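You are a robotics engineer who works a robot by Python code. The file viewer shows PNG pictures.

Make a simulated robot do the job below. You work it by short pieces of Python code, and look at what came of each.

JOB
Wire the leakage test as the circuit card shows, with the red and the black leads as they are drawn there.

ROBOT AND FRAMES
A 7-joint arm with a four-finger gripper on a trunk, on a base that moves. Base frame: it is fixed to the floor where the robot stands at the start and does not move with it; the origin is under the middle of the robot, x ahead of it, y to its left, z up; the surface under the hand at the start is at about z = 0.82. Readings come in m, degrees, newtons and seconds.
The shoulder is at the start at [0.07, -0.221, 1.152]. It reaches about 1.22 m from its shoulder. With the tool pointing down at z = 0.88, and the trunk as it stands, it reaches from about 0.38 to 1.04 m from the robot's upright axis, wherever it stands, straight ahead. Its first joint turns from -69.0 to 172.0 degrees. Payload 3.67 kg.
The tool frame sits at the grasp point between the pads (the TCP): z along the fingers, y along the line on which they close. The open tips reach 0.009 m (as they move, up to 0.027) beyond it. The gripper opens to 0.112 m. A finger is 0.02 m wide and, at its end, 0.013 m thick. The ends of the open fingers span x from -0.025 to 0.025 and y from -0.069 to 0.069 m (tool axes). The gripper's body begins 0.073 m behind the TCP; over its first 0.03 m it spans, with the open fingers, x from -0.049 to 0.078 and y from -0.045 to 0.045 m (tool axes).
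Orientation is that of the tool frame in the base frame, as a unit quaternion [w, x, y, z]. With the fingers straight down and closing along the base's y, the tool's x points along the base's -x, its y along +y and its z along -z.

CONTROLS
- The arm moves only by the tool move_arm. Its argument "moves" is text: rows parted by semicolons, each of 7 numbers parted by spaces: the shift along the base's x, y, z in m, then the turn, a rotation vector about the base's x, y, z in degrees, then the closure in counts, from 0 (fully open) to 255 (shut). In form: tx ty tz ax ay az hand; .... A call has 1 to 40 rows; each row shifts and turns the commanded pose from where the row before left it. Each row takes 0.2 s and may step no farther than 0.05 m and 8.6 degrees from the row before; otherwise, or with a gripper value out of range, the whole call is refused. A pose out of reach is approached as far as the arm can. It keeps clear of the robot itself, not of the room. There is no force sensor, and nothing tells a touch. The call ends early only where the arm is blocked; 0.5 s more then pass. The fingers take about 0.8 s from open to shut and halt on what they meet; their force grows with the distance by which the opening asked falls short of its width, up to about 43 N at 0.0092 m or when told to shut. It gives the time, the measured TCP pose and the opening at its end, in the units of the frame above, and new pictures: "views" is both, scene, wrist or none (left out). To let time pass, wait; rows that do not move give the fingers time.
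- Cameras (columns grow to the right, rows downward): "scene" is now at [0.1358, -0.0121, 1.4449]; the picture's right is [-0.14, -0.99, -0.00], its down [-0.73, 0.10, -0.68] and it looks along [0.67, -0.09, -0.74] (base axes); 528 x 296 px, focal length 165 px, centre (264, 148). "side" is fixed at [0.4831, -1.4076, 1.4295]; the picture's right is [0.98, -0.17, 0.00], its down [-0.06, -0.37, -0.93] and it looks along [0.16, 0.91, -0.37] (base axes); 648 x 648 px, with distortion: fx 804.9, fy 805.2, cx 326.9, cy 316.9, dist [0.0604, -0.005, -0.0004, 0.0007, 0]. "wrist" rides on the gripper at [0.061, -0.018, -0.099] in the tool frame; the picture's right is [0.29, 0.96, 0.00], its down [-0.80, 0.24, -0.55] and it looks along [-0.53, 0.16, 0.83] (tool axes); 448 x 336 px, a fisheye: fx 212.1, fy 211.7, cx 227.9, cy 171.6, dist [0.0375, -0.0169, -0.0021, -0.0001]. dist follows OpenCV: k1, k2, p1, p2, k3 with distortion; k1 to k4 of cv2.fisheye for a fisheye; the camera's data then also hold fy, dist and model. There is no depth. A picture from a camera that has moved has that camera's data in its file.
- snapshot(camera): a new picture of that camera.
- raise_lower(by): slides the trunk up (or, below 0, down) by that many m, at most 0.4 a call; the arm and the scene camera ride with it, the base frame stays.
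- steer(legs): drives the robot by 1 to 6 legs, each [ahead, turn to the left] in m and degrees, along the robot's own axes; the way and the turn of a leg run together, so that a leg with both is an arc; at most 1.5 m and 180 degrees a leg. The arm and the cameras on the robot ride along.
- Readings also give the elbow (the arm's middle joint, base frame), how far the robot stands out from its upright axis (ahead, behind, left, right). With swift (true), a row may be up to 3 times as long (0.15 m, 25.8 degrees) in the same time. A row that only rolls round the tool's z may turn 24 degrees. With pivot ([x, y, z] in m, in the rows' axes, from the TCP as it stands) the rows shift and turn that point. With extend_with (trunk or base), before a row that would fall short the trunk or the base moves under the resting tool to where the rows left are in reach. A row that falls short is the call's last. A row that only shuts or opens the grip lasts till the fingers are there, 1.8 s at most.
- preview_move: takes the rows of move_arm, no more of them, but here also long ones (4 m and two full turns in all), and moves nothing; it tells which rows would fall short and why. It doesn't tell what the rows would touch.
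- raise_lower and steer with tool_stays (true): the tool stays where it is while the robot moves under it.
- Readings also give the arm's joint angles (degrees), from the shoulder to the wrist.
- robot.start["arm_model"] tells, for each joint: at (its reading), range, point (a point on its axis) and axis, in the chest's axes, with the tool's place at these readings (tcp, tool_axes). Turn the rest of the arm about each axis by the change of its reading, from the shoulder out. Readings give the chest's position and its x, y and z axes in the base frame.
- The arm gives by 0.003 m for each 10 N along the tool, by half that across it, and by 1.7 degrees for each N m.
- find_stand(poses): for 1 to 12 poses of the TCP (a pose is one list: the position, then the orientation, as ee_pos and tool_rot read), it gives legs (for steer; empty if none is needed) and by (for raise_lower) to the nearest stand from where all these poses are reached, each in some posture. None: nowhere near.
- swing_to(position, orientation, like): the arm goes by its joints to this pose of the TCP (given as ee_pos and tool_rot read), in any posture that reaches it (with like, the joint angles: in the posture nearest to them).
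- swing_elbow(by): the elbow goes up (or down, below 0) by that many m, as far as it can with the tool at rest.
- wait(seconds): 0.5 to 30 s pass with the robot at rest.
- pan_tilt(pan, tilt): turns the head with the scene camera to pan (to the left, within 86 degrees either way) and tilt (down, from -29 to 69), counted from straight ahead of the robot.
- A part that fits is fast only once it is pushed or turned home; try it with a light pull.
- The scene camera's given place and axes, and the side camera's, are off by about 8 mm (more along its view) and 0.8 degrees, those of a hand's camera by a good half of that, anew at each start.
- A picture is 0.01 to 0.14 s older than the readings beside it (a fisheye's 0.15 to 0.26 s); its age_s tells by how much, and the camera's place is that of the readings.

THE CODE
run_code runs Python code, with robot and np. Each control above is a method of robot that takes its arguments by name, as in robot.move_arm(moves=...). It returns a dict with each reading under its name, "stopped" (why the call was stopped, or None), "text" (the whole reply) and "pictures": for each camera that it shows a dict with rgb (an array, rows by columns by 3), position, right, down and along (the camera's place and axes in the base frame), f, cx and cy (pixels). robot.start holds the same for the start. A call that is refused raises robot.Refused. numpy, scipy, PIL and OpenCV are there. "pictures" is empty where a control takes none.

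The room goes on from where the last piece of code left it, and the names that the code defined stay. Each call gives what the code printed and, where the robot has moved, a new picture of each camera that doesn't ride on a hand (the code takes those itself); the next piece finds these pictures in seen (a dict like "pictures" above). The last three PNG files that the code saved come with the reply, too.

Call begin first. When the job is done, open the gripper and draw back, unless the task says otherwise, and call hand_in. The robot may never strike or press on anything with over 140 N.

Request:
begin()

```text
The code runs in /workdir/runs/start0.
t: 0.0
ee_pos: [0.6344, -0.0519, 1.2141]
tool_rot: [0.0, 0.0, 1.0, 0.0]
finger_gap: 0.1121
joint angles: [165.1, 1.9, 21.2, 107.1, -8.2, -59.8, 24.3]
elbow: [0.2385, -0.2271, 1.6451]
trunk travel left (down, up): [-0.6, 0.24]
robot x, y, heading: [-0.0013, 0.0024, 0.0]
stands out: [0.699, 0.28, 0.3, 0.302]
chest position: [0.0004, -0.0009, 1.1516]
chest axes: [[1.0, 0.0, -0.0001], [0.0, 1.0, 0.0002], [0.0001, -0.0002, 1.0]]
head pan, tilt: [-7.8, 47.4]
at 0 s; pictures: scene, side
```

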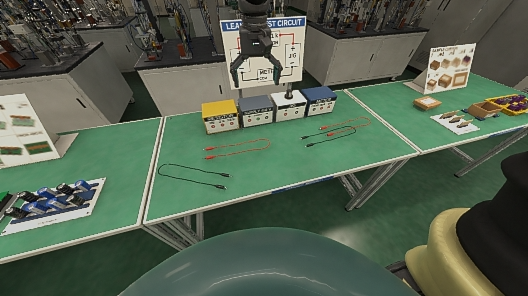

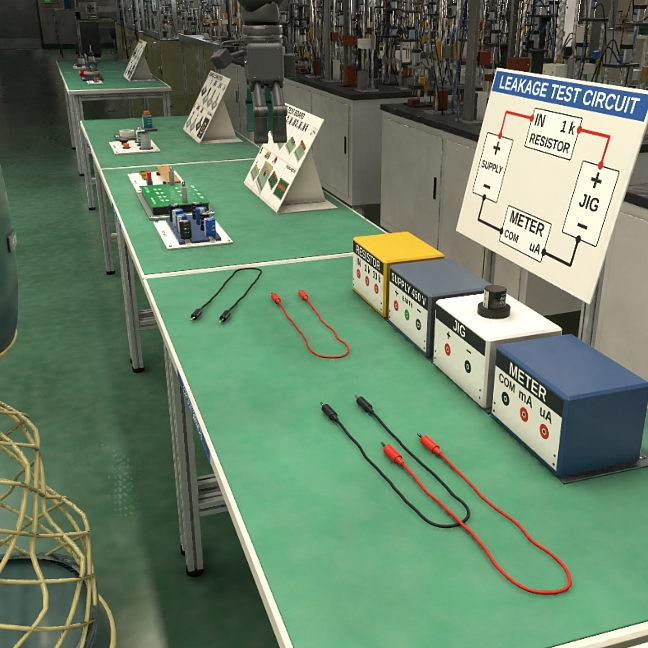

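```python
from PIL import Image
import cv2, json
print({k:(v if k not in('pictures',) else list(v.keys())) for k,v in robot.start.items()})
def save(img,name,s=1,crop=None):
    im=Image.fromarray(img)
    if crop: im=im.crop(crop)
    if s!=1: im=im.resize((int(im.width*s),int(im.height*s)),Image.LANCZOS)
    im.save(name)
w=robot.snapshot(camera='wrist')
print({k:v for k,v in w['pictures']['wrist'].items() if k!='rgb'})
save(w['pictures']['wrist']['rgb'],'w.png',2.5)
s=robot.snapshot(camera='side')['pictures']['side']
save(s['rgb'],'s.png',3,(330,50,648,490))
```

```text
{'stopped': None, 'text': 't: 0.0\nee_pos: [0.6344, -0.0519, 1.2141]\ntool_rot: [0.0, 0.0, 1.0, 0.0]\nfinger_gap: 0.1121\njoint angles: [165.1, 1.9, 21.2, 107.1, -8.2, -59.8, 24.3]\nelbow: [0.2385, -0.2271, 1.6451]\ntrunk travel left (down, up): [-0.6, 0.24]\nrobot x, y, heading: [-0.0013, 0.0024, 0.0]\nstands out: [0.699, 0.28, 0.3, 0.302]\nchest position: [0.0004, -0.0009, 1.1516]\nchest axes: [[1.0, 0.0, -0.0001], [0.0, 1.0, 0.0002], [0.0001, -0.0002, 1.0]]\nhead pan, tilt: [-7.8, 47.4]', 't': 0.0, 'ee_pos': [0.6344, -0.0519, 1.2141], 'tool_rot': [0.0, 0.0, 1.0, 0.0], 'finger_gap': 0.1121, 'joint angles': [165.1, 1.9, 21.2, 107.1, -8.2, -59.8, 24.3], 'elbow': [0.2385, -0.2271, 1.6451], 'trunk travel left (down, up)': [-0.6, 0.24], 'robot x, y, heading': [-0.0013, 0.0024, 0.0], 'stands out': [0.699, 0.28, 0.3, 0.302], 'chest position': [0.0004, -0.0009, 1.1516], 'chest axes': [[1.0, 0.0, -0.0001], [0.0, 1.0, 0.0002], [0.0001, -0.0002, 1.0]], 'head pan, tilt': [-7.8, 47.4], 'pictures': ['scene', 'wrist', 'side'], 'arm_model': {'at': [165.06, 1.87, 21.25, 107.14, -8.18, -59.78, 24.31], 'range': [[-66.0, 170.0], [-23.0, 147.0], [-147.0, 147.0], [2.0, 144.0], [-164.0, 164.0], [-115.0, 115.0], [-172.0, 172.0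]], 'point': [[0.0698, -0.1359, 0.0001], [0.0698, -0.2212, 0.0001], [0.11, -0.2263, 0.1508], [0.2368, -0.2249, 0.4939], [0.3765, -0.1675, 0.4479], [0.6336, -0.0514, 0.2836], [0.6336, -0.0514, 0.2286]], 'axis': [[0.0, -1.0, 0.0002], [0.9662, -0.0001, -0.2577], [0.2576, -0.0325, 0.9657], [-0.3423, 0.9316, 0.1226], [0.7875, 0.3556, -0.5033], [0.4117, -0.9113, 0.0003], [0.0001, -0.0002, -1.0]], 'slides': [False, False, False, False, False, False, False], 'tcp': [0.6336, -0.0515, 0.0621], 'tool_axes': [[-1.0, -0.0001, -0.0001], [-0.0001, 1.0, -0.0002], [0.0001, -0.0002, -1.0]]}}
{'position': array([ 0.5721, -0.0707,  1.3124]), 'right': array([-0.288 ,  0.9577,  0.0013]), 'down': array([0.7976, 0.2391, 0.5537]), 'along': array([ 0.53  ,  0.1605, -0.8327]), 'f': 212.1, 'cx': 227.9, 'cy': 171.6, 'fy': 211.7, 'dist': array([ 0.0375, -0.0169, -0.0021, -0.0001]), 'model': 'fisheye', 'age_s': 0.184}
at 0 s; pictures: w.png, s.png
```

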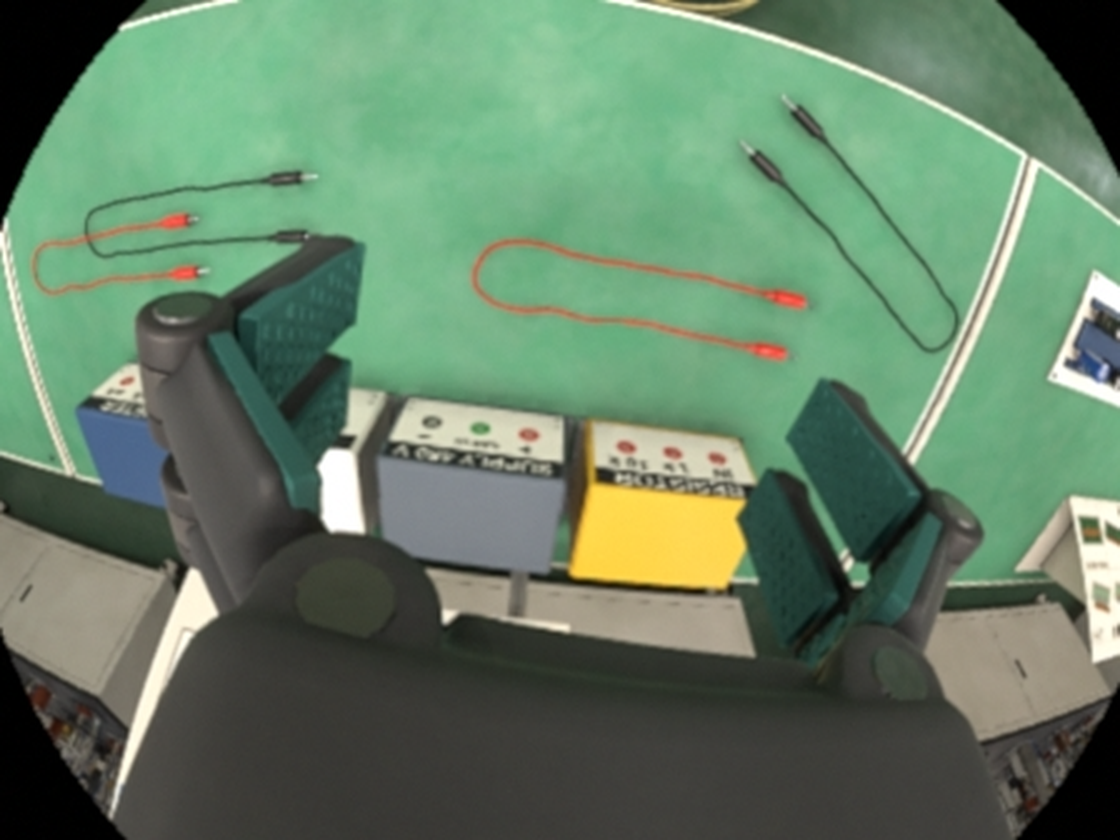

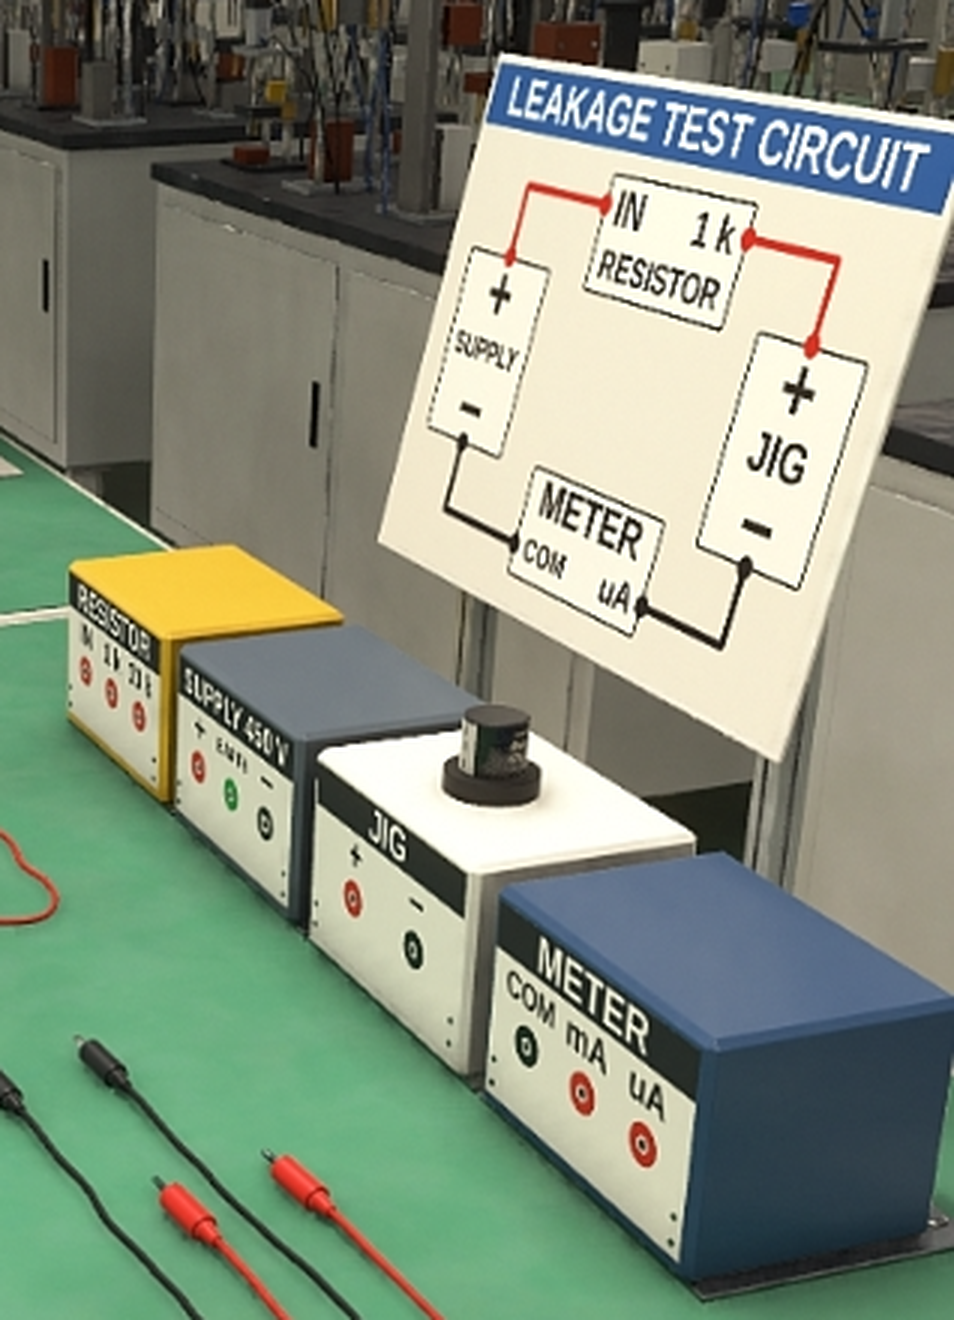

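```python
from scipy.spatial.transform import Rotation as Rot
np.set_printoptions(precision=4,suppress=True)
def camR(c): return np.array([c['right'],c['down'],c['along']],float).T
def Kof(c): return np.array([[c['f'],0,c['cx']],[0,c.get('fy',c['f']),c['cy']],[0,0,1.]])
def ray(c,uv):
    uv=np.array(uv,float).reshape(-1,1,2)
    if c.get('model')=='fisheye': n=cv2.fisheye.undistortPoints(uv,Kof(c),np.array(c['dist'],float))
    elif 'dist' in c: n=cv2.undistortPoints(uv,Kof(c),np.array(c['dist'],float))
    else: n=cv2.undistortPoints(uv,Kof(c),None)
    n=n.reshape(-1,2); d=np.c_[n,np.ones(len(n))]@camR(c).T
    d/=np.linalg.norm(d,axis=1)[:,None]
    return d
def proj(c,P):
    P=np.array(P,float).reshape(-1,3); Q=(P-np.array(c['position']))@camR(c)
    if c.get('model')=='fisheye':
        r=np.hypot(Q[:,0],Q[:,1]); th=np.arctan2(r,Q[:,2]); k=c['dist']
        td=th*(1+k[0]*th**2+k[1]*th**4+k[2]*th**6+k[3]*th**8)
        s=td/np.maximum(r,1e-12)
        return np.c_[c['f']*Q[:,0]*s+c['cx'],c['fy']*Q[:,1]*s+c['cy']]
    return cv2.projectPoints(Q,np.zeros(3),np.zeros(3),Kof(c),np.array(c.get('dist',np.zeros(5)),float))[0].reshape(-1,2)
def onz(c,uv,z):
    d=ray(c,uv); p=np.array(c['position']); return p+d*((z-p[2])/d[:,2])[:,None]
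def tri(obs):
    A=np.zeros((3,3));b=np.zeros(3)
    for c,uv in obs:
        d=ray(c,uv)[0];M=np.eye(3)-np.outer(d,d);A+=M;b+=M@np.array(c['position'])
    P=np.linalg.solve(A,b)
    return P,[ (proj(c,P)[0]-uv).round(1) for c,uv in obs]
W0=w['pictures']['wrist']; S0=s
print({k:v for k,v in s.items() if k!='rgb'})
pts={'RIN':((718,458),(358.5,273.5)),'R1k':((673,453),(367,281)),'R10k':((626,447),(376,288.5)),'S+':((528,435),(396,305.5)),'SE':((481,428),(406.5,315)),'S-':((431,422),(418,324.5)),'uA':((127,381),(544,431.5)),
'blkA1':((286,178),(328,410)),'redB1':((176,220),(392,454)),'redB2':((186,273),(429,443)),'redA1':((791,300),(276,298)),'redA2':((772,352),(303,295)),'blkC1':((803,117),(197,314)),'blkC2':((765,165),(225,316))}
for k,(a,b) in pts.items():
    a=np.array(a)/2.5-0.3
    print(k,tri([(W0,a),(S0,np.array(b))]),onz(W0,a,0.826))
```

```text
{'position': array([ 0.4831, -1.4076,  1.4295]), 'right': array([ 0.9847, -0.1742,  0.    ]), 'down': array([-0.0648, -0.3665, -0.9282]), 'along': array([ 0.1617,  0.914 , -0.3722]), 'f': 804.9, 'cx': 326.9, 'cy': 316.9, 'fy': 805.2, 'dist': array([ 0.0604, -0.005 , -0.0004,  0.0007,  0.    ]), 'model': 'radial', 'age_s': 0.046}
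RIN (array([0.8318, 0.1673, 0.8835]), [array([ 0.3, -1. ]), array([ 1.1, -0.7])]) [[0.8702 0.2001 0.826 ]]
R1k (array([0.8394, 0.1192, 0.883 ]), [array([ 0.3, -1.1]), array([ 1.2, -0.7])]) [[0.8786 0.1451 0.826 ]]
R10k (array([0.8465, 0.0706, 0.8831]), [array([ 0.2, -0.9]), array([ 1. , -0.6])]) [[0.8861 0.0899 0.826 ]]
S+ (array([ 0.862 , -0.0261,  0.8818]), [array([ 0.2, -0.7]), array([ 0.7, -0.5])]) [[ 0.902  -0.0202  0.826 ]]
SE (array([ 0.8695, -0.0724,  0.8798]), [array([ 0.1, -0.4]), array([ 0.5, -0.3])]) [[ 0.9079 -0.0726  0.826 ]]
S- (array([ 0.8769, -0.1222,  0.8803]), [array([ 0.1, -0.3]), array([ 0.4, -0.3])]) [[ 0.9163 -0.1287  0.826 ]]
uA (array([ 0.9386, -0.5118,  0.8746]), [array([-0.2,  0.9]), array([-1.6,  1.2])]) [[ 0.9755 -0.5589  0.826 ]]
blkA1 (array([ 0.68  , -0.3172,  0.8301]), [array([ 0.2, -0.9]), array([ 1.4, -0.4])]) [[ 0.6832 -0.3196  0.826 ]]
redB1 (array([ 0.745 , -0.4548,  0.8268]), [array([-0., -0.]), array([ 0.1, -0. ])]) [[ 0.7454 -0.4554  0.826 ]]
redB2 (array([ 0.8035, -0.4385,  0.8289]), [array([-0. ,  0.1]), array([-0.1,  0.1])]) [[ 0.8047 -0.4406  0.826 ]]
redA1 (array([0.6607, 0.1876, 0.8315]), [array([ 0.8, -1.8]), array([ 2.4, -0.5])]) [[0.667  0.1908 0.826 ]]
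redA2 (array([0.7191, 0.1932, 0.8331]), [array([ 0.7, -1.8]), array([ 2.2, -0.7])]) [[0.7266 0.1978 0.826 ]]
blkC1 (array([0.4927, 0.1255, 0.8291]), [array([ 0.9, -1.6]), array([2.3, 0.3])]) [[0.4968 0.1261 0.826 ]]
blkC2 (array([0.5487, 0.1086, 0.8281]), [array([ 1., -2.]), array([2.7, 0.1])]) [[0.5541 0.1089 0.826 ]]
at 0 s; pictures: none, as the robot has not moved
```

```python
import time,datetime
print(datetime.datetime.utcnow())
def q2R(q): return Rot.from_quat([q[1],q[2],q[3],q[0]]).as_matrix()
def R2q(R):
    q=Rot.from_matrix(R).as_quat(); return [q[3],q[0],q[1],q[2]]
R0=q2R([0,0,1,0])
def Rz(a): return Rot.from_euler('z',a,degrees=True).as_matrix()
def Ry(a): return Rot.from_euler('y',a,degrees=True).as_matrix()
def Rx(a): return Rot.from_euler('x',a,degrees=True).as_matrix()
def ori(yaw,tilt=0,roll=0):  # tilt>0: fingers lean forward
    return Rz(yaw)@Ry(-tilt)@Rx(roll)@R0
ST={'p':np.array(robot.start['ee_pos']),'R':q2R(robot.start['tool_rot']),'h':0,'last':robot.start}
def rows_to(p0,Ra,p1,Rb,h,step=0.03,astep=7):
    d=np.array(p1)-p0; rv=Rot.from_matrix(Rb@Ra.T).as_rotvec(degrees=True)
    n=int(max(1,np.ceil(np.linalg.norm(d)/step),np.ceil(np.linalg.norm(rv)/astep)))
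    return [list(d/n)+list(rv/n)+[h]]*n
def fmt(rows): return '; '.join(' '.join('%.6f'%x for x in r[:6])+' %d'%r[6] for r in rows)
def send(rows,**kw):
    for i in range(0,len(rows),40):
        r=robot.move_arm(moves=fmt(rows[i:i+40]),**kw)
        ST['last']=r
        if r['stopped']:
            print('STOPPED',r['stopped']); print(r['text']); ST['p']=np.array(r['ee_pos']); ST['R']=q2R(r['tool_rot']); return r
    return r
def path(wps,step=0.03,astep=7,h=None,verbose=True,**kw):
    if h is not None: ST['h']=h
    rows=[];p=ST['p'];R=ST['R']
    for p1,R1 in wps:
        p1=p if p1 is None else np.array(p1,float); R1=R if R1 is None else R1
        rows+=rows_to(p,R,p1,R1,ST['h'],step,astep); p,R=p1,R1
    old=(ST['p'],ST['R'])
    ST['p'],ST['R']=p,R
    try: r=send(rows,**kw)
    except robot.Refused:
        ST['p'],ST['R']=old; raise
    if verbose: rep(r)
    return r
def rep(r):
    print('t',r['t'],'pos',r['ee_pos'],'err mm',((np.array(r['ee_pos'])-ST['p'])*1000).round(1),'deg',Rot.from_matrix(q2R(r['tool_rot'])@ST['R'].T).as_rotvec(degrees=True).round(2),'gap',r['finger_gap'],'J',r['joint angles'])
def go(p=None,R=None,**kw): return path([(p,R)],**kw)
def grip(h):
    ST['h']=h; r=send([[0,0,0,0,0,0,h]]); rep(r); return r
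VIEWS=[]
def shot(name=None,s=2.5,wait=True):
    if wait: robot.wait(seconds=0.5)
    r=robot.snapshot(camera='wrist'); c=dict(r['pictures']['wrist'])
    if 'ee_pos' not in r: print('no readings')
    c['p']=np.array(r['ee_pos']); c['R']=q2R(r['tool_rot']); c['gap']=r['finger_gap']; c['id']=len(VIEWS); VIEWS.append(c)
    if name: save(c['rgb'],name,s)
    return c
print(robot.snapshot(camera='wrist')['text'])
go([0.70,-0.07,1.02],ori(8.7))
c=shot('w.png')
print(c['id'],c['p'],c['position'])
```

```text
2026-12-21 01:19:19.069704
taken
t 2.0 pos [0.7003, -0.0693, 1.0213] err mm [0.3 0.7 1.3] deg [-0.22 -0.13 -0.1 ] gap 0.1121 J [147.2, 0.6, 18.1, 107.0, -15.4, -42.7, 17.8]
no readings
Traceback (most recent call last):
  File "code3", line 54, in <module>
    c=shot('w.png')
  File "code3", line 49, in shot
    c['p']=np.array(r['ee_pos']); c['R']=q2R(r['tool_rot']); c['gap']=r['finger_gap']; c['id']=len(VIEWS); VIEWS.append(c)
                    ~^^^^^^^^^^
KeyError: 'ee_pos'
at 3 s; pictures: scene, side
```

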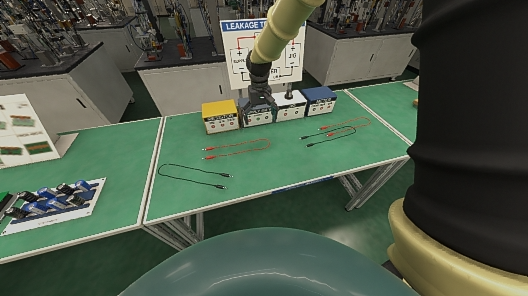

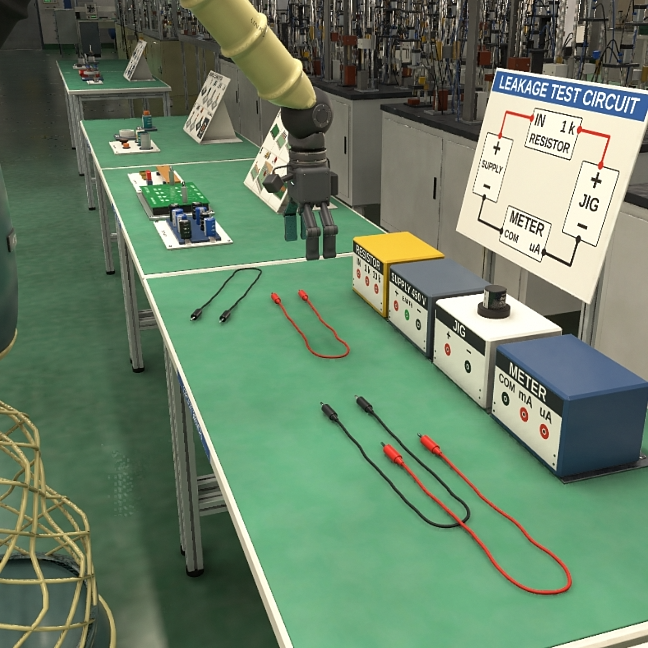

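```python
def shot(name=None,s=2.5,side=False):
    r=robot.wait(seconds=0.5); ST['last']=r
    c=dict(robot.snapshot(camera='wrist')['pictures']['wrist'])
    c['p']=np.array(r['ee_pos']); c['R']=q2R(r['tool_rot']); c['gap']=r['finger_gap']; c['id']=len(VIEWS); c['J']=r['joint angles']; c['cmd']=(ST['p'].copy(),ST['R'].copy()); VIEWS.append(c)
    if side: c['side']=robot.snapshot(camera='side')['pictures']['side']
    if name: save(c['rgb'],name,s)
    return c
c=shot('w.png',side=True)
print(c['id'],c['p'],c['position'],c['R'].T@(c['position']-c['p']),c['R'].T@camR(c))
grip(230)
c=shot('w2.png',side=True)
print(c['id'],c['p'],c['position'],c['R'].T@(c['position']-c['p']),c['R'].T@camR(c))
a=VIEWS[0]['side']['rgb'][130:300,250:380]; b=VIEWS[1]['side']['rgb'][130:300,250:380]
save(np.hstack([a,b]),'s.png',5)
```

```text
0 [ 0.7006 -0.0686  1.0206] [ 0.6436 -0.0959  1.1207] [ 0.0603 -0.0189 -0.1001] [[ 0.2886 -0.7973 -0.5301]
 [ 0.9574  0.2398  0.1607]
 [-0.0011 -0.5538  0.8325]]
t 4.2 pos [0.7008, -0.0683, 1.0207] err mm [0.8 1.7 0.7] deg [-0.11 -0.01 -0.1 ] gap 0.0109 J [147.2, 0.6, 18.2, 106.9, -15.4, -42.8, 17.8]
1 [ 0.7007 -0.0684  1.0206] [ 0.6438 -0.0957  1.1207] [ 0.0604 -0.0187 -0.1001] [[ 0.2887 -0.7965 -0.5312]
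 [ 0.9574  0.2406  0.1596]
 [ 0.0006 -0.5546  0.8321]]
at 5 s; pictures: scene, side, w.png, w2.png, s.png
```

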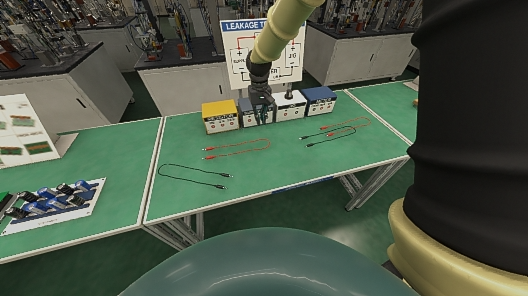

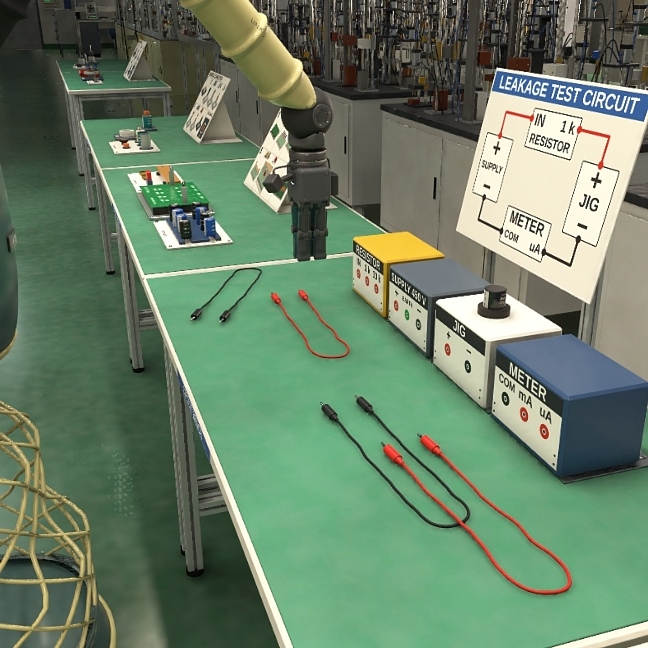

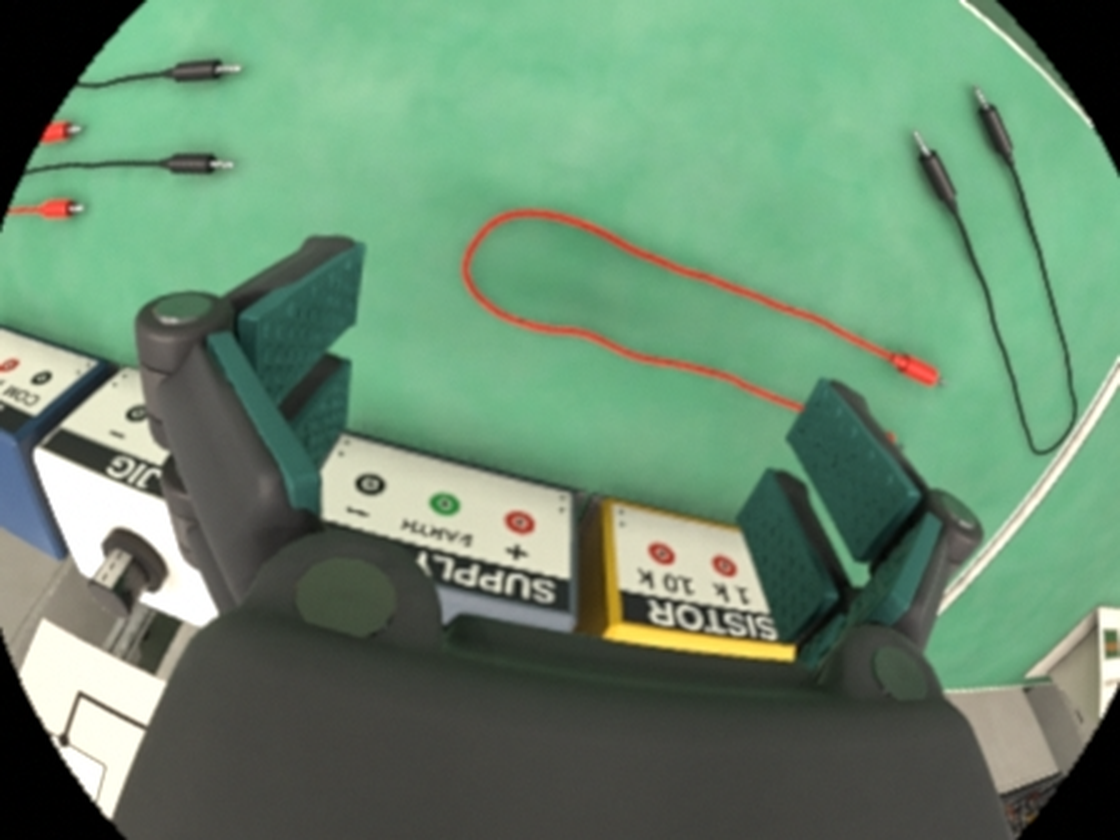

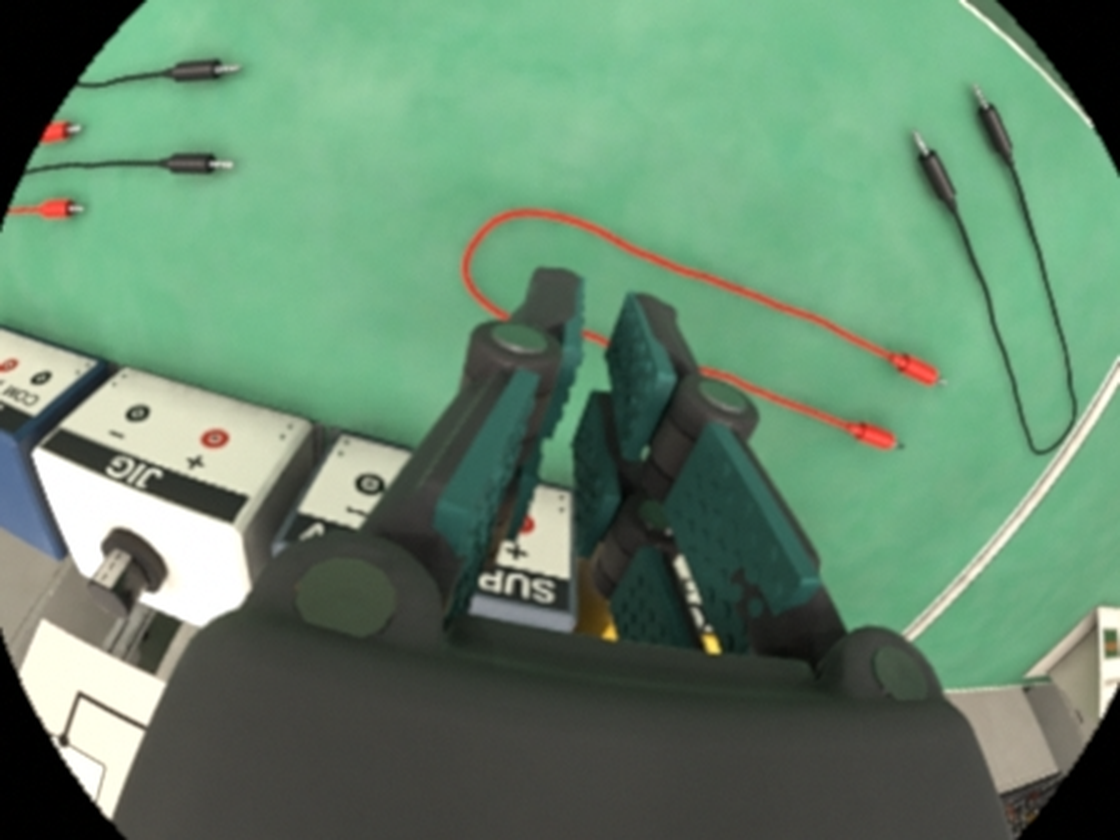

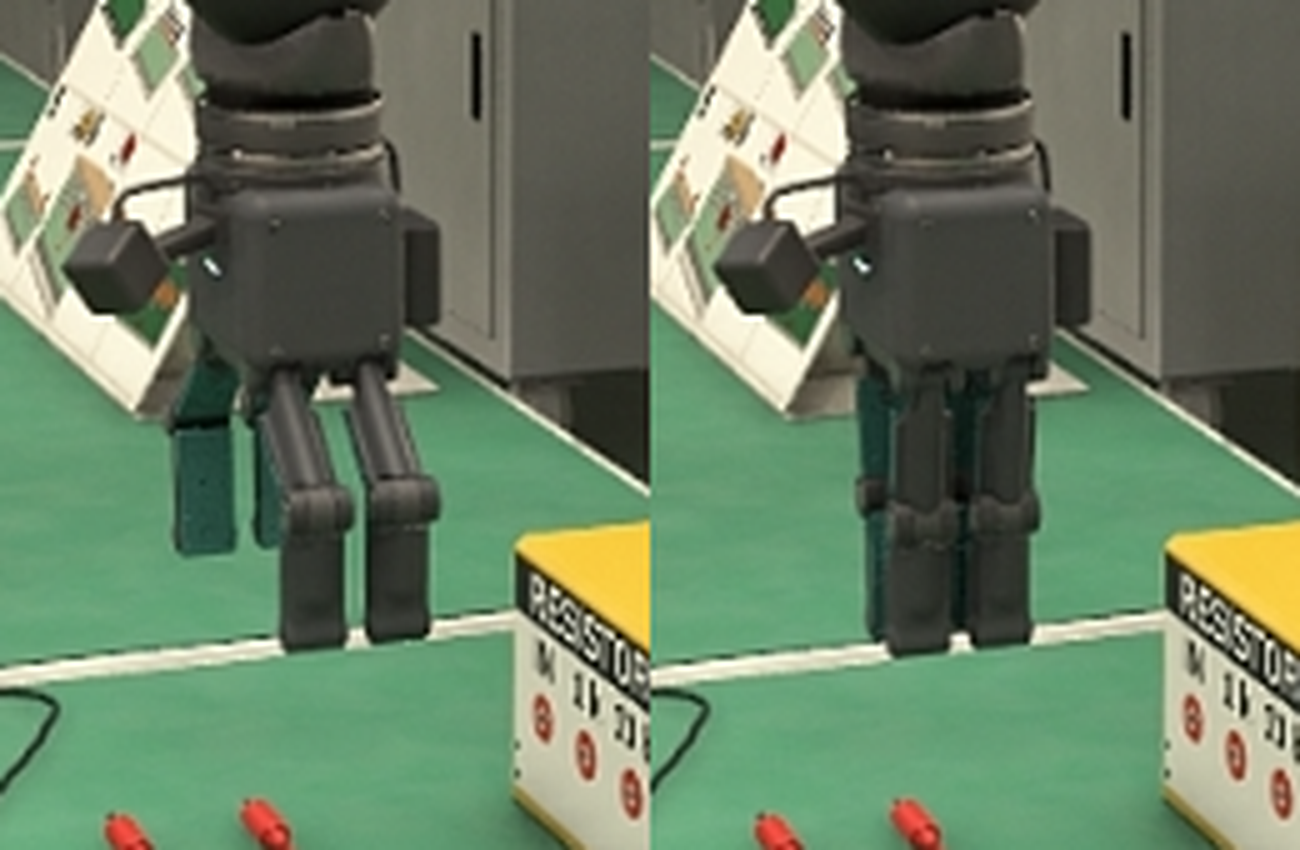

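```python
YAW=8.7
N=Rz(YAW)@[1,0,0]; U=Rz(YAW)@[0,1,0]; Z=np.array([0,0,1.])
O=np.array([0.862,-0.026,0.881])
def F(n,u,z): return O+n*N+u*U+z*Z
grip(0)
go(F(-0.09,-0.048,0.04),ori(YAW)); c=shot('w1.png',side=True)
go(F(-0.08,-0.048,0.03),ori(YAW,35)); c=shot('w2.png',side=True)
go(F(-0.08,0.147,0.03),ori(YAW,35)); c=shot('w3.png',side=True)
```

```text
t 5.7 pos [0.7002, -0.0689, 1.0208] err mm [0.2 1.1 0.8] deg [-0.11 -0.01 -0.1 ] gap 0.112 J [147.2, 0.7, 18.2, 106.9, -15.3, -42.8, 17.8]
t 7.3 pos [0.7791, -0.0872, 0.9209] err mm [-1.2 -0.1 -0.1] deg [-0.11 -0.01 -0.1 ] gap 0.112 J [134.0, -0.1, 15.0, 96.1, -16.8, -40.1, 14.9]
t 9.4 pos [0.7907, -0.0845, 0.9112] err mm [0.5 1.  0.2] deg [0.21 0.11 0.15] gap 0.112 J [139.1, -11.9, 5.0, 113.7, -17.0, 11.2, 22.3]
t 14.3 pos [0.7613, 0.1064, 0.9106] err mm [ 0.6 -0.8 -0.4] deg [ 0.16  0.25 -0.11] gap 0.112 J [132.3, -5.5, 32.5, 108.0, 70.9, 28.1, -65.8]
at 15 s; pictures: scene, side, w1.png, w2.png, w3.png
```

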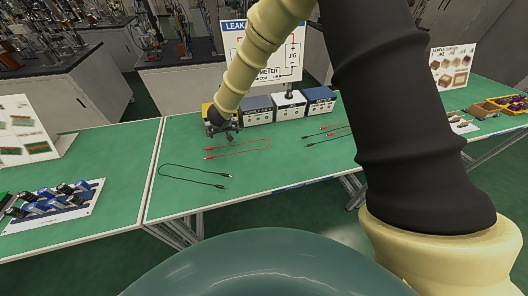

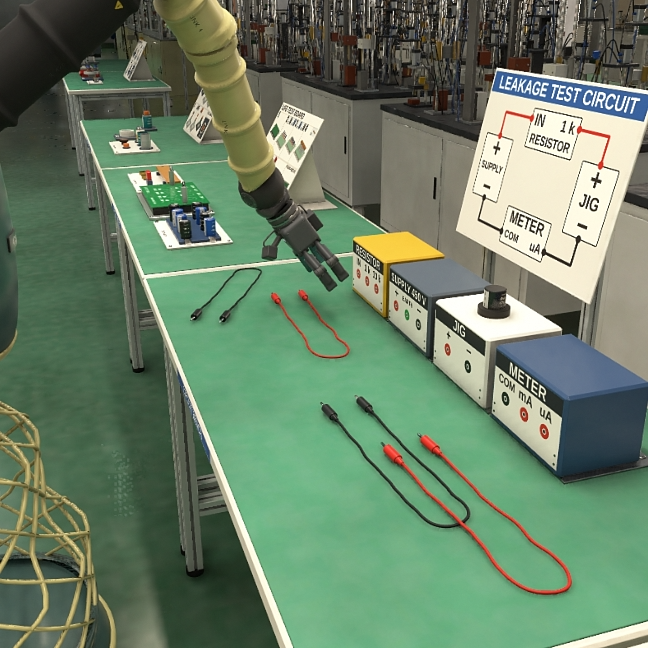

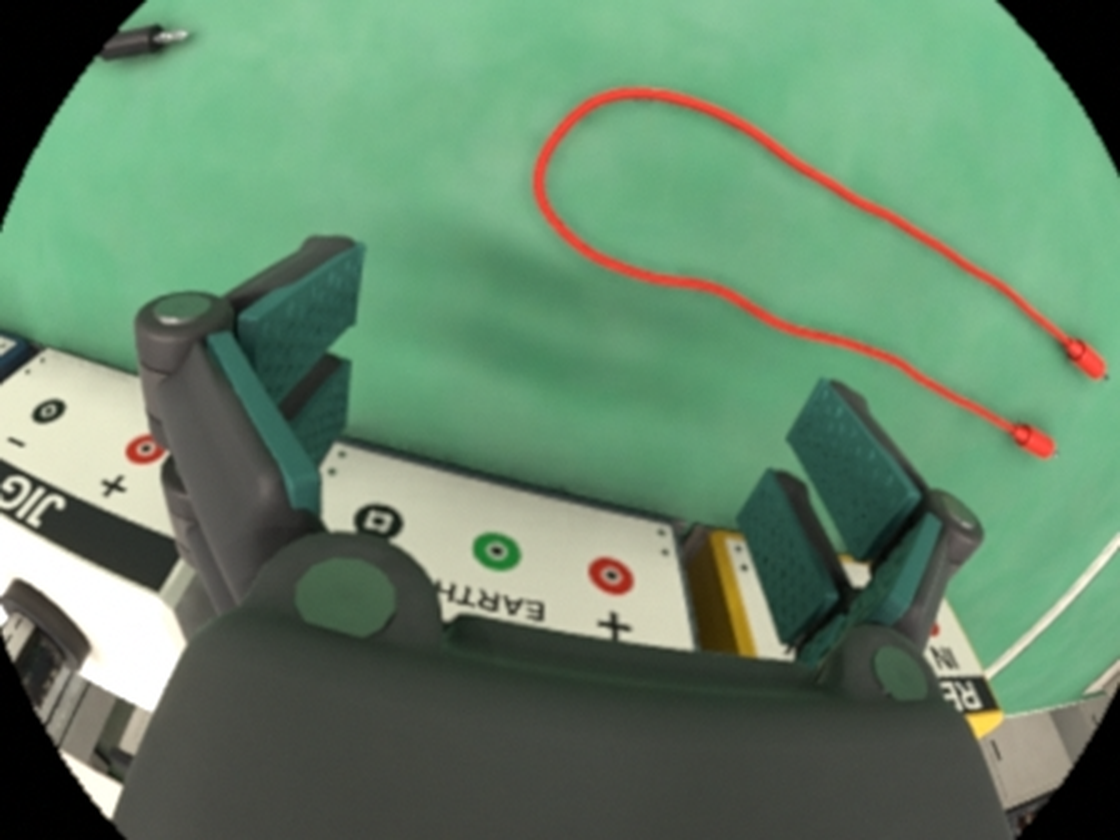

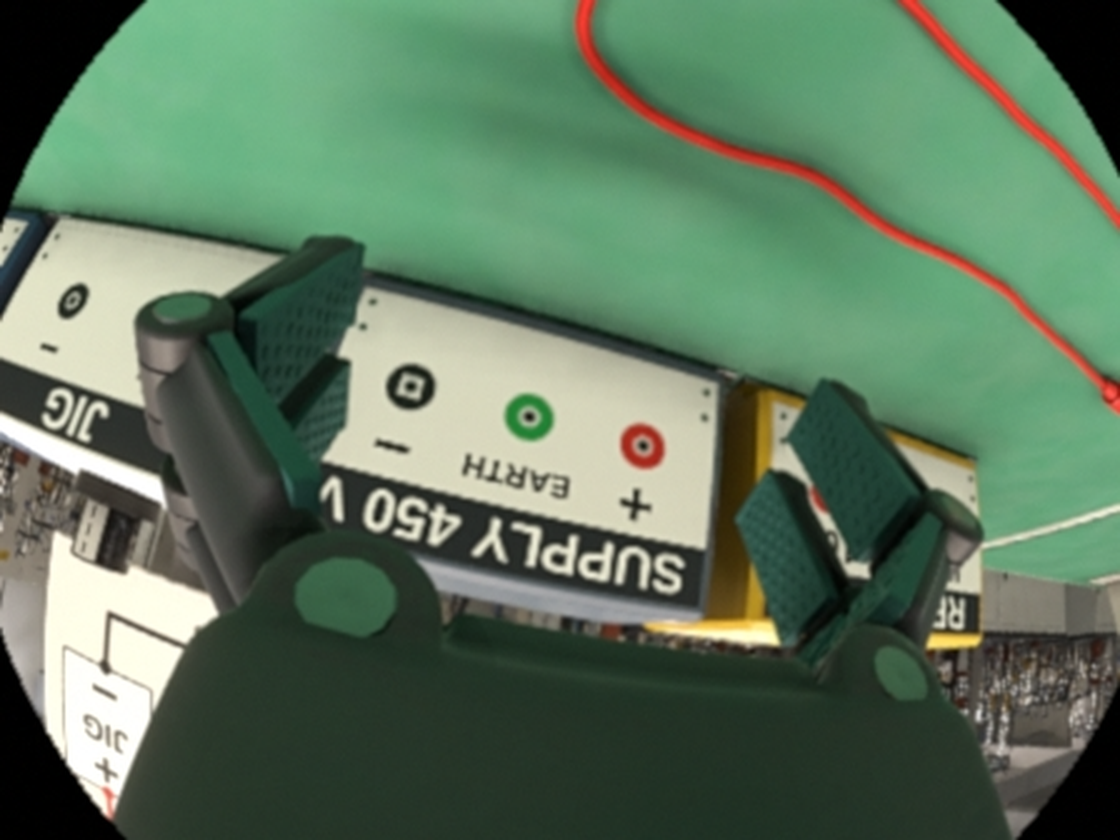

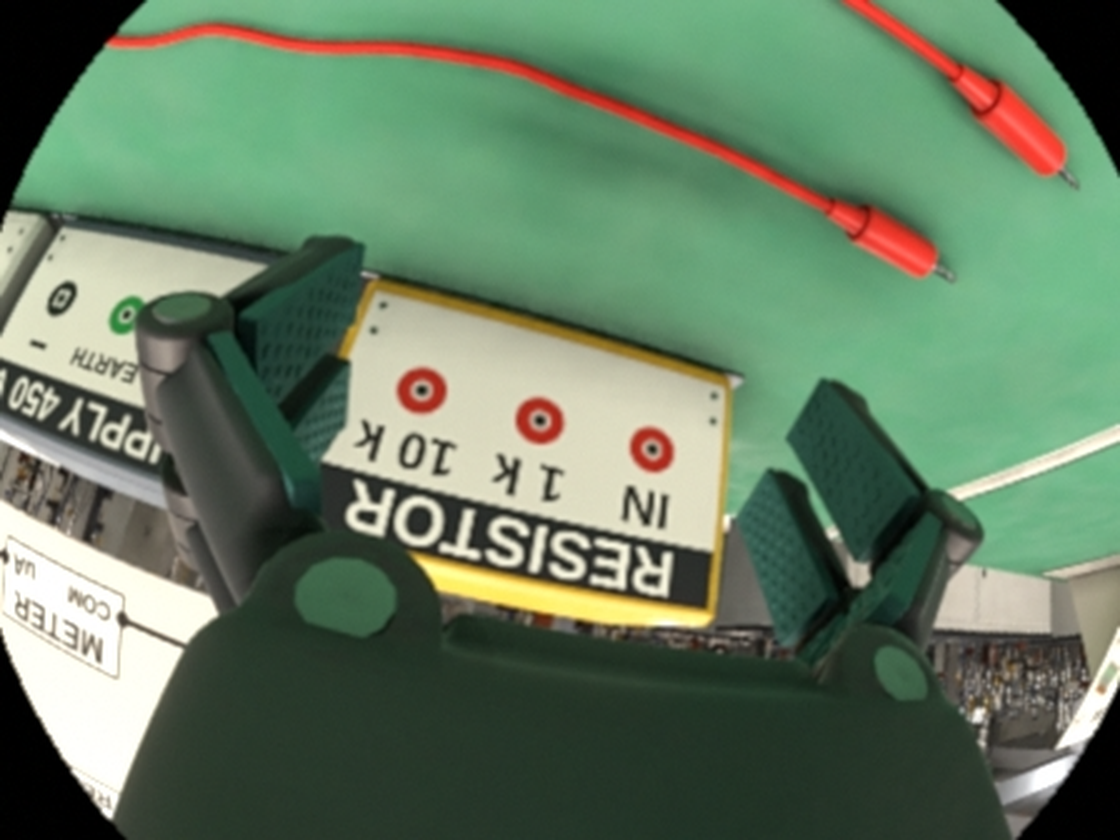

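```python
def mont(cs,name,s=1.25,cols=3):
    ims=[c['rgb'] if isinstance(c,dict) else c for c in cs]
    while len(ims)%cols: ims.append(np.zeros_like(ims[0]))
    save(np.vstack([np.hstack(ims[i:i+cols]) for i in range(0,len(ims),cols)]),name,s)
n0=len(VIEWS)
poses=[(F(-0.06,0.147,0.01),ori(YAW,10)),(F(-0.06,0.17,0.02),ori(YAW-25,5)),(F(-0.06,0.12,0.02),ori(YAW+25,5)),(F(-0.06,0.147,0.02),ori(YAW,10,18)),(F(-0.06,0.147,0.02),ori(YAW,10,-18)),
(F(-0.05,-0.048,0.01),ori(YAW,5)),(F(-0.065,-0.03,0.02),ori(YAW-25,10)),(F(-0.065,-0.07,0.02),ori(YAW+25,10)),(F(-0.15,-0.07,0.04),ori(YAW,15)),
(F(-0.05,-0.245,0.01),ori(YAW,5)),(F(-0.065,-0.23,0.02),ori(YAW-25,15)),(F(-0.065,-0.26,0.02),ori(YAW+25,15))]
for p,R in poses:
    go(p,R); shot(side=True)
mont(VIEWS[n0:],'m.png',1.0)
```

```text
t 16.1 pos [0.7802, 0.1092, 0.8908] err mm [-0.3 -1.  -0.2] deg [0.14 0.23 0.07] gap 0.112 J [120.1, 3.3, 43.6, 92.0, 116.8, 45.9, -119.4]
t 17.8 pos [0.7769, 0.1331, 0.8998] err mm [-0.1  0.1 -1.2] deg [ 0.16  0.11 -0.26] gap 0.112 J [120.5, -1.0, 42.9, 86.8, 127.1, 51.4, -100.8]
t 20.3 pos [0.7841, 0.0834, 0.9008] err mm [-0.4 -0.1 -0.2] deg [0.16 0.02 0.06] gap 0.112 J [115.9, 10.0, 50.0, 90.3, 117.2, 54.1, -149.8]
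t 22.2 pos [0.7799, 0.1091, 0.9011] err mm [-0.6 -1.1  0.1] deg [-0.1   0.13 -0.13] gap 0.112 J [115.2, 14.2, 50.2, 94.6, 119.6, 37.7, -128.7]
t 25.0 pos [0.7789, 0.1103, 0.9] err mm [-1.6  0.1 -1. ] deg [0.06 0.22 0.2 ] gap 0.112 J [123.3, -7.3, 39.0, 87.7, 117.9, 57.6, -115.5]
t 28.0 pos [0.8196, -0.0804, 0.8901] err mm [-0.2  0.6 -0.9] deg [-0.04  0.05  0.03] gap 0.112 J [120.1, 18.6, 39.2, 92.5, 119.7, 50.2, -136.9]
t 30.4 pos [0.8025, -0.0646, 0.9004] err mm [ 0.2  0.9 -0.6] deg [ 0.03 -0.09  0.03] gap 0.112 J [126.0, 12.4, 32.8, 97.5, 118.6, 43.7, -105.4]
t 32.8 pos [0.8079, -0.1026, 0.9021] err mm [-0.4  2.4  1.1] deg [-0.26 -0.03  0.02] gap 0.112 J [120.5, 25.7, 41.7, 97.8, 113.0, 47.1, -159.1]
t 34.8 pos [0.7252, -0.1181, 0.9196] err mm [ 0.9 -0.2 -1.4] deg [ 0.12 -0.1   0.11] gap 0.112 J [133.1, 22.3, 30.5, 114.3, 102.9, 35.7, -117.5]
t 37.1 pos [0.8479, -0.2764, 0.8896] err mm [-1.7 -0.7 -1.4] deg [0.07 0.06 0.03] gap 0.112 J [121.0, 32.8, 34.5, 89.4, 118.9, 52.6, -153.1]
t 38.8 pos [0.8294, -0.2627, 0.8999] err mm [-3.1  0.5 -1.1] deg [0.05 0.02 0.08] gap 0.112 J [128.7, 26.8, 24.7, 98.8, 109.9, 40.2, -114.3]
t 42.3 pos [0.837, -0.2947, 0.9003] err mm [-0.1 -1.9 -0.7] deg [-0.24  0.39  0.18] gap 0.112 J [111.5, 48.5, 54.4, 95.3, 101.2, 55.7, -172.9]
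at 43 s; pictures: scene, side, m.png
```

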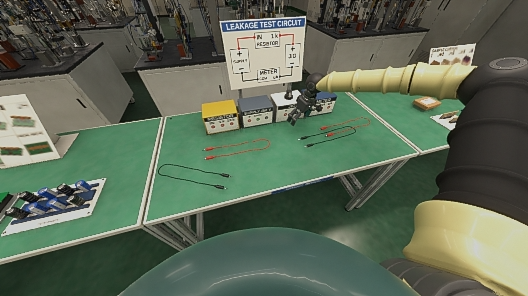

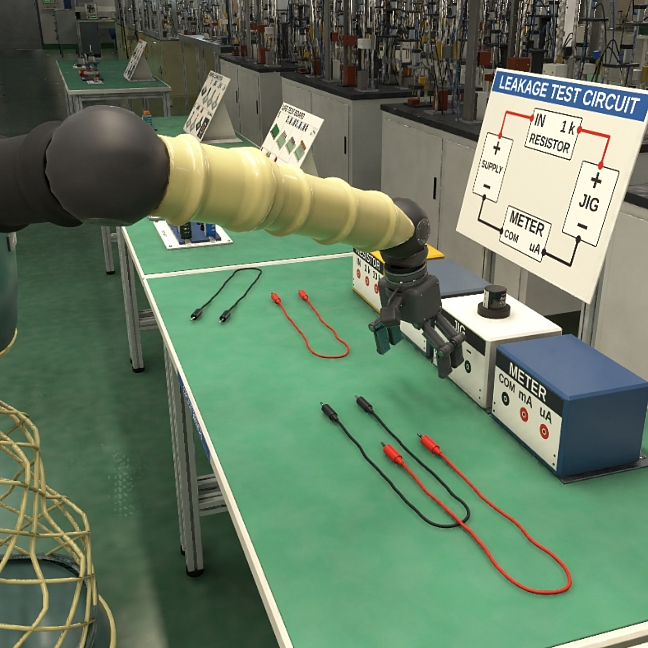

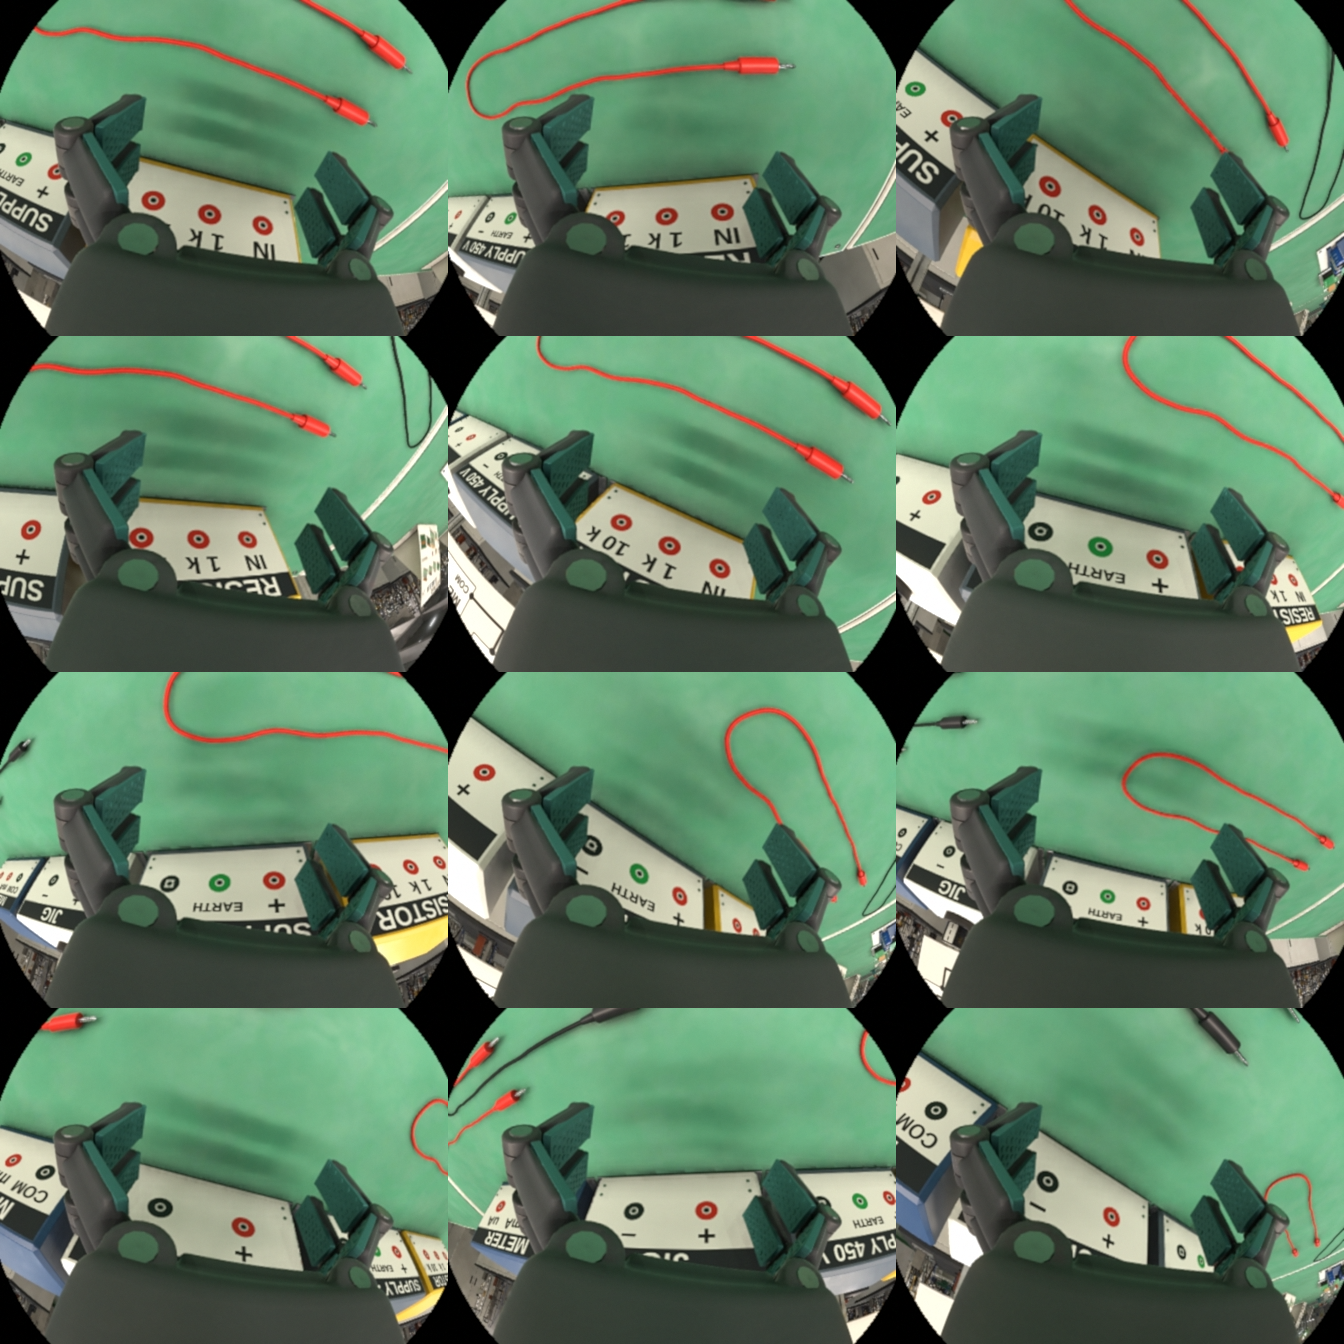

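```python
go([0.70,-0.22,1.10],ori(YAW,5))
def swing(p,R,like):
    r=robot.swing_to(position=list(map(float,p)),orientation=list(map(float,R2q(R))),like=like)
    ST['p']=np.array(p,float);ST['R']=R;ST['last']=r; rep(r); print(r['stopped']); return r
r=swing([0.68,-0.22,1.12],ori(YAW),[150,5,10,107,-10,-50,15])
print(r['text'])
```

```text
t 45.8 pos [0.7001, -0.2172, 1.1011] err mm [0.1 2.8 1.1] deg [-0.17  0.27  0.02] gap 0.112 J [131.7, 46.4, 55.7, 109.8, 112.0, 76.4, -135.4]
t 51.2 pos [0.6807, -0.2199, 1.1206] err mm [0.7 0.1 0.6] deg [0.21 0.25 0.13] gap 0.112 J [158.3, 9.8, 8.1, 109.2, -15.3, -51.4, 4.9]
None
t: 51.2
ee_pos: [0.6807, -0.2199, 1.1206]
tool_rot: [-0.002, -0.077, 0.997, 0.002]
finger_gap: 0.112
joint angles: [158.3, 9.8, 8.1, 109.2, -15.3, -51.4, 4.9]
elbow: [0.2929, -0.3072, 1.6167]
trunk travel left (down, up): [-0.6, 0.24]
robot x, y, heading: [-0.0013, 0.0024, 0.0]
stands out: [0.743, 0.28, 0.3, 0.377]
chest position: [0.0, 0.0002, 1.1517]
chest axes: [[1.0, 0.0, -0.0001], [0.0, 1.0, 0.0006], [0.0001, -0.0006, 1.0]]
head pan, tilt: [-7.8, 47.4]
at 51 s; pictures: scene, side
```

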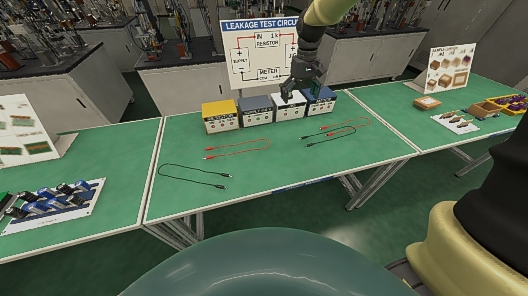

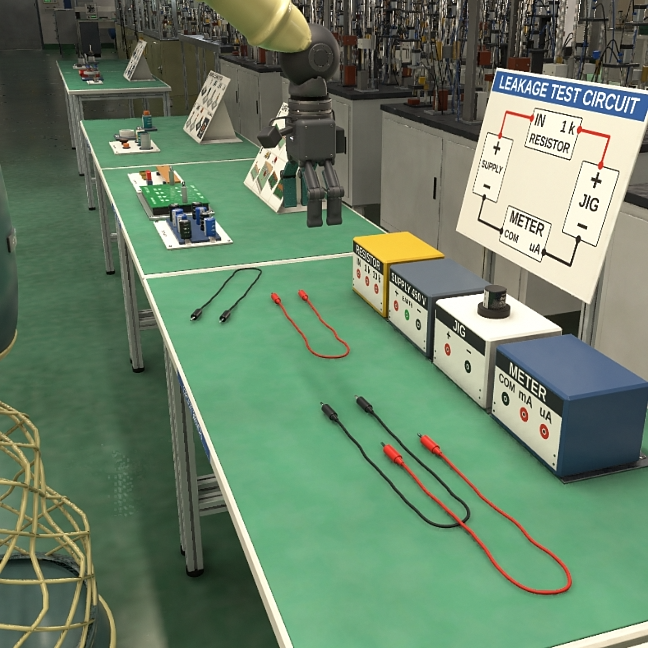

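```python
n0=len(VIEWS)
poses=[(F(-0.08,-0.245,0.02),ori(YAW,0)),(F(-0.05,-0.44,0.01),ori(YAW,0)),(F(-0.065,-0.42,0.01),ori(YAW-25,5)),(F(-0.065,-0.46,0.01),ori(YAW+25,5)),(F(-0.07,-0.44,0.02),ori(YAW,15)),(F(-0.13,-0.35,0.04),ori(YAW,10)),
(F(-0.045,-0.245,0.01),ori(YAW,0)),(F(-0.045,-0.085,0.01),ori(YAW,0)),(F(-0.045,0.147,0.01),ori(YAW,0))]
for p,R in poses:
    go(p,R); shot(side=True)
mont(VIEWS[n0:],'m.png',1.0)
save(VIEWS[-2]['rgb'],'z.png',8,(140,150,300,260))
```

```text
t 54.2 pos [0.821, -0.2824, 0.8982] err mm [ 1.  -2.1 -2.8] deg [0.21 0.25 0.13] gap 0.112 J [130.7, 11.9, 5.9, 90.9, -18.5, -41.6, 0.1]
t 57.3 pos [0.8812, -0.4711, 0.8896] err mm [ 2.1 -2.6 -1.4] deg [0.21 0.25 0.13] gap 0.112 J [123.5, 23.7, 4.1, 72.6, -21.0, -51.4, -13.2]
t 59.8 pos [0.863, -0.4511, 0.8917] err mm [ 1.7 -0.1  0.7] deg [-0.08  0.15  0.07] gap 0.112 J [127.6, 18.5, -2.7, 81.3, -14.0, -40.5, 9.7]
t 62.3 pos [0.8673, -0.4893, 0.8905] err mm [-0.   1.2 -0.5] deg [-0.22  0.02  0.41] gap 0.112 J [125.7, 31.3, 9.4, 76.7, -29.8, -47.8, -35.0]
t 64.1 pos [0.86, -0.471, 0.902] err mm [0.6 0.5 1. ] deg [ 0.38 -0.06 -0.09] gap 0.112 J [131.7, 28.0, 2.0, 86.9, -23.8, -30.5, -11.8]
t 66.0 pos [0.7864, -0.3907, 0.9225] err mm [-0.   0.9  1.5] deg [ 0.09 -0.35 -0.17] gap 0.112 J [138.7, 20.5, -1.0, 100.2, -22.4, -28.6, -5.3]
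t 68.7 pos [0.8565, -0.274, 0.8906] err mm [ 1.9  1.  -0.4] deg [ 0.13 -0.22 -0.1 ] gap 0.112 J [127.4, 10.9, 7.0, 84.9, -17.5, -43.9, -0.3]
t 70.8 pos [0.8327, -0.1158, 0.8908] err mm [ 2.3  1.  -0.2] deg [ 0.02 -0.23 -0.1 ] gap 0.112 J [128.5, -0.4, 11.3, 88.1, -13.0, -41.5, 8.7]
t 73.9 pos [0.7959, 0.1132, 0.8903] err mm [ 0.6  0.7 -0.7] deg [ 0.13 -0.22 -0.1 ] gap 0.112 J [127.7, -14.7, 21.2, 82.8, -11.6, -44.3, 24.1]
at 74 s; pictures: scene, side, m.png, z.png
```

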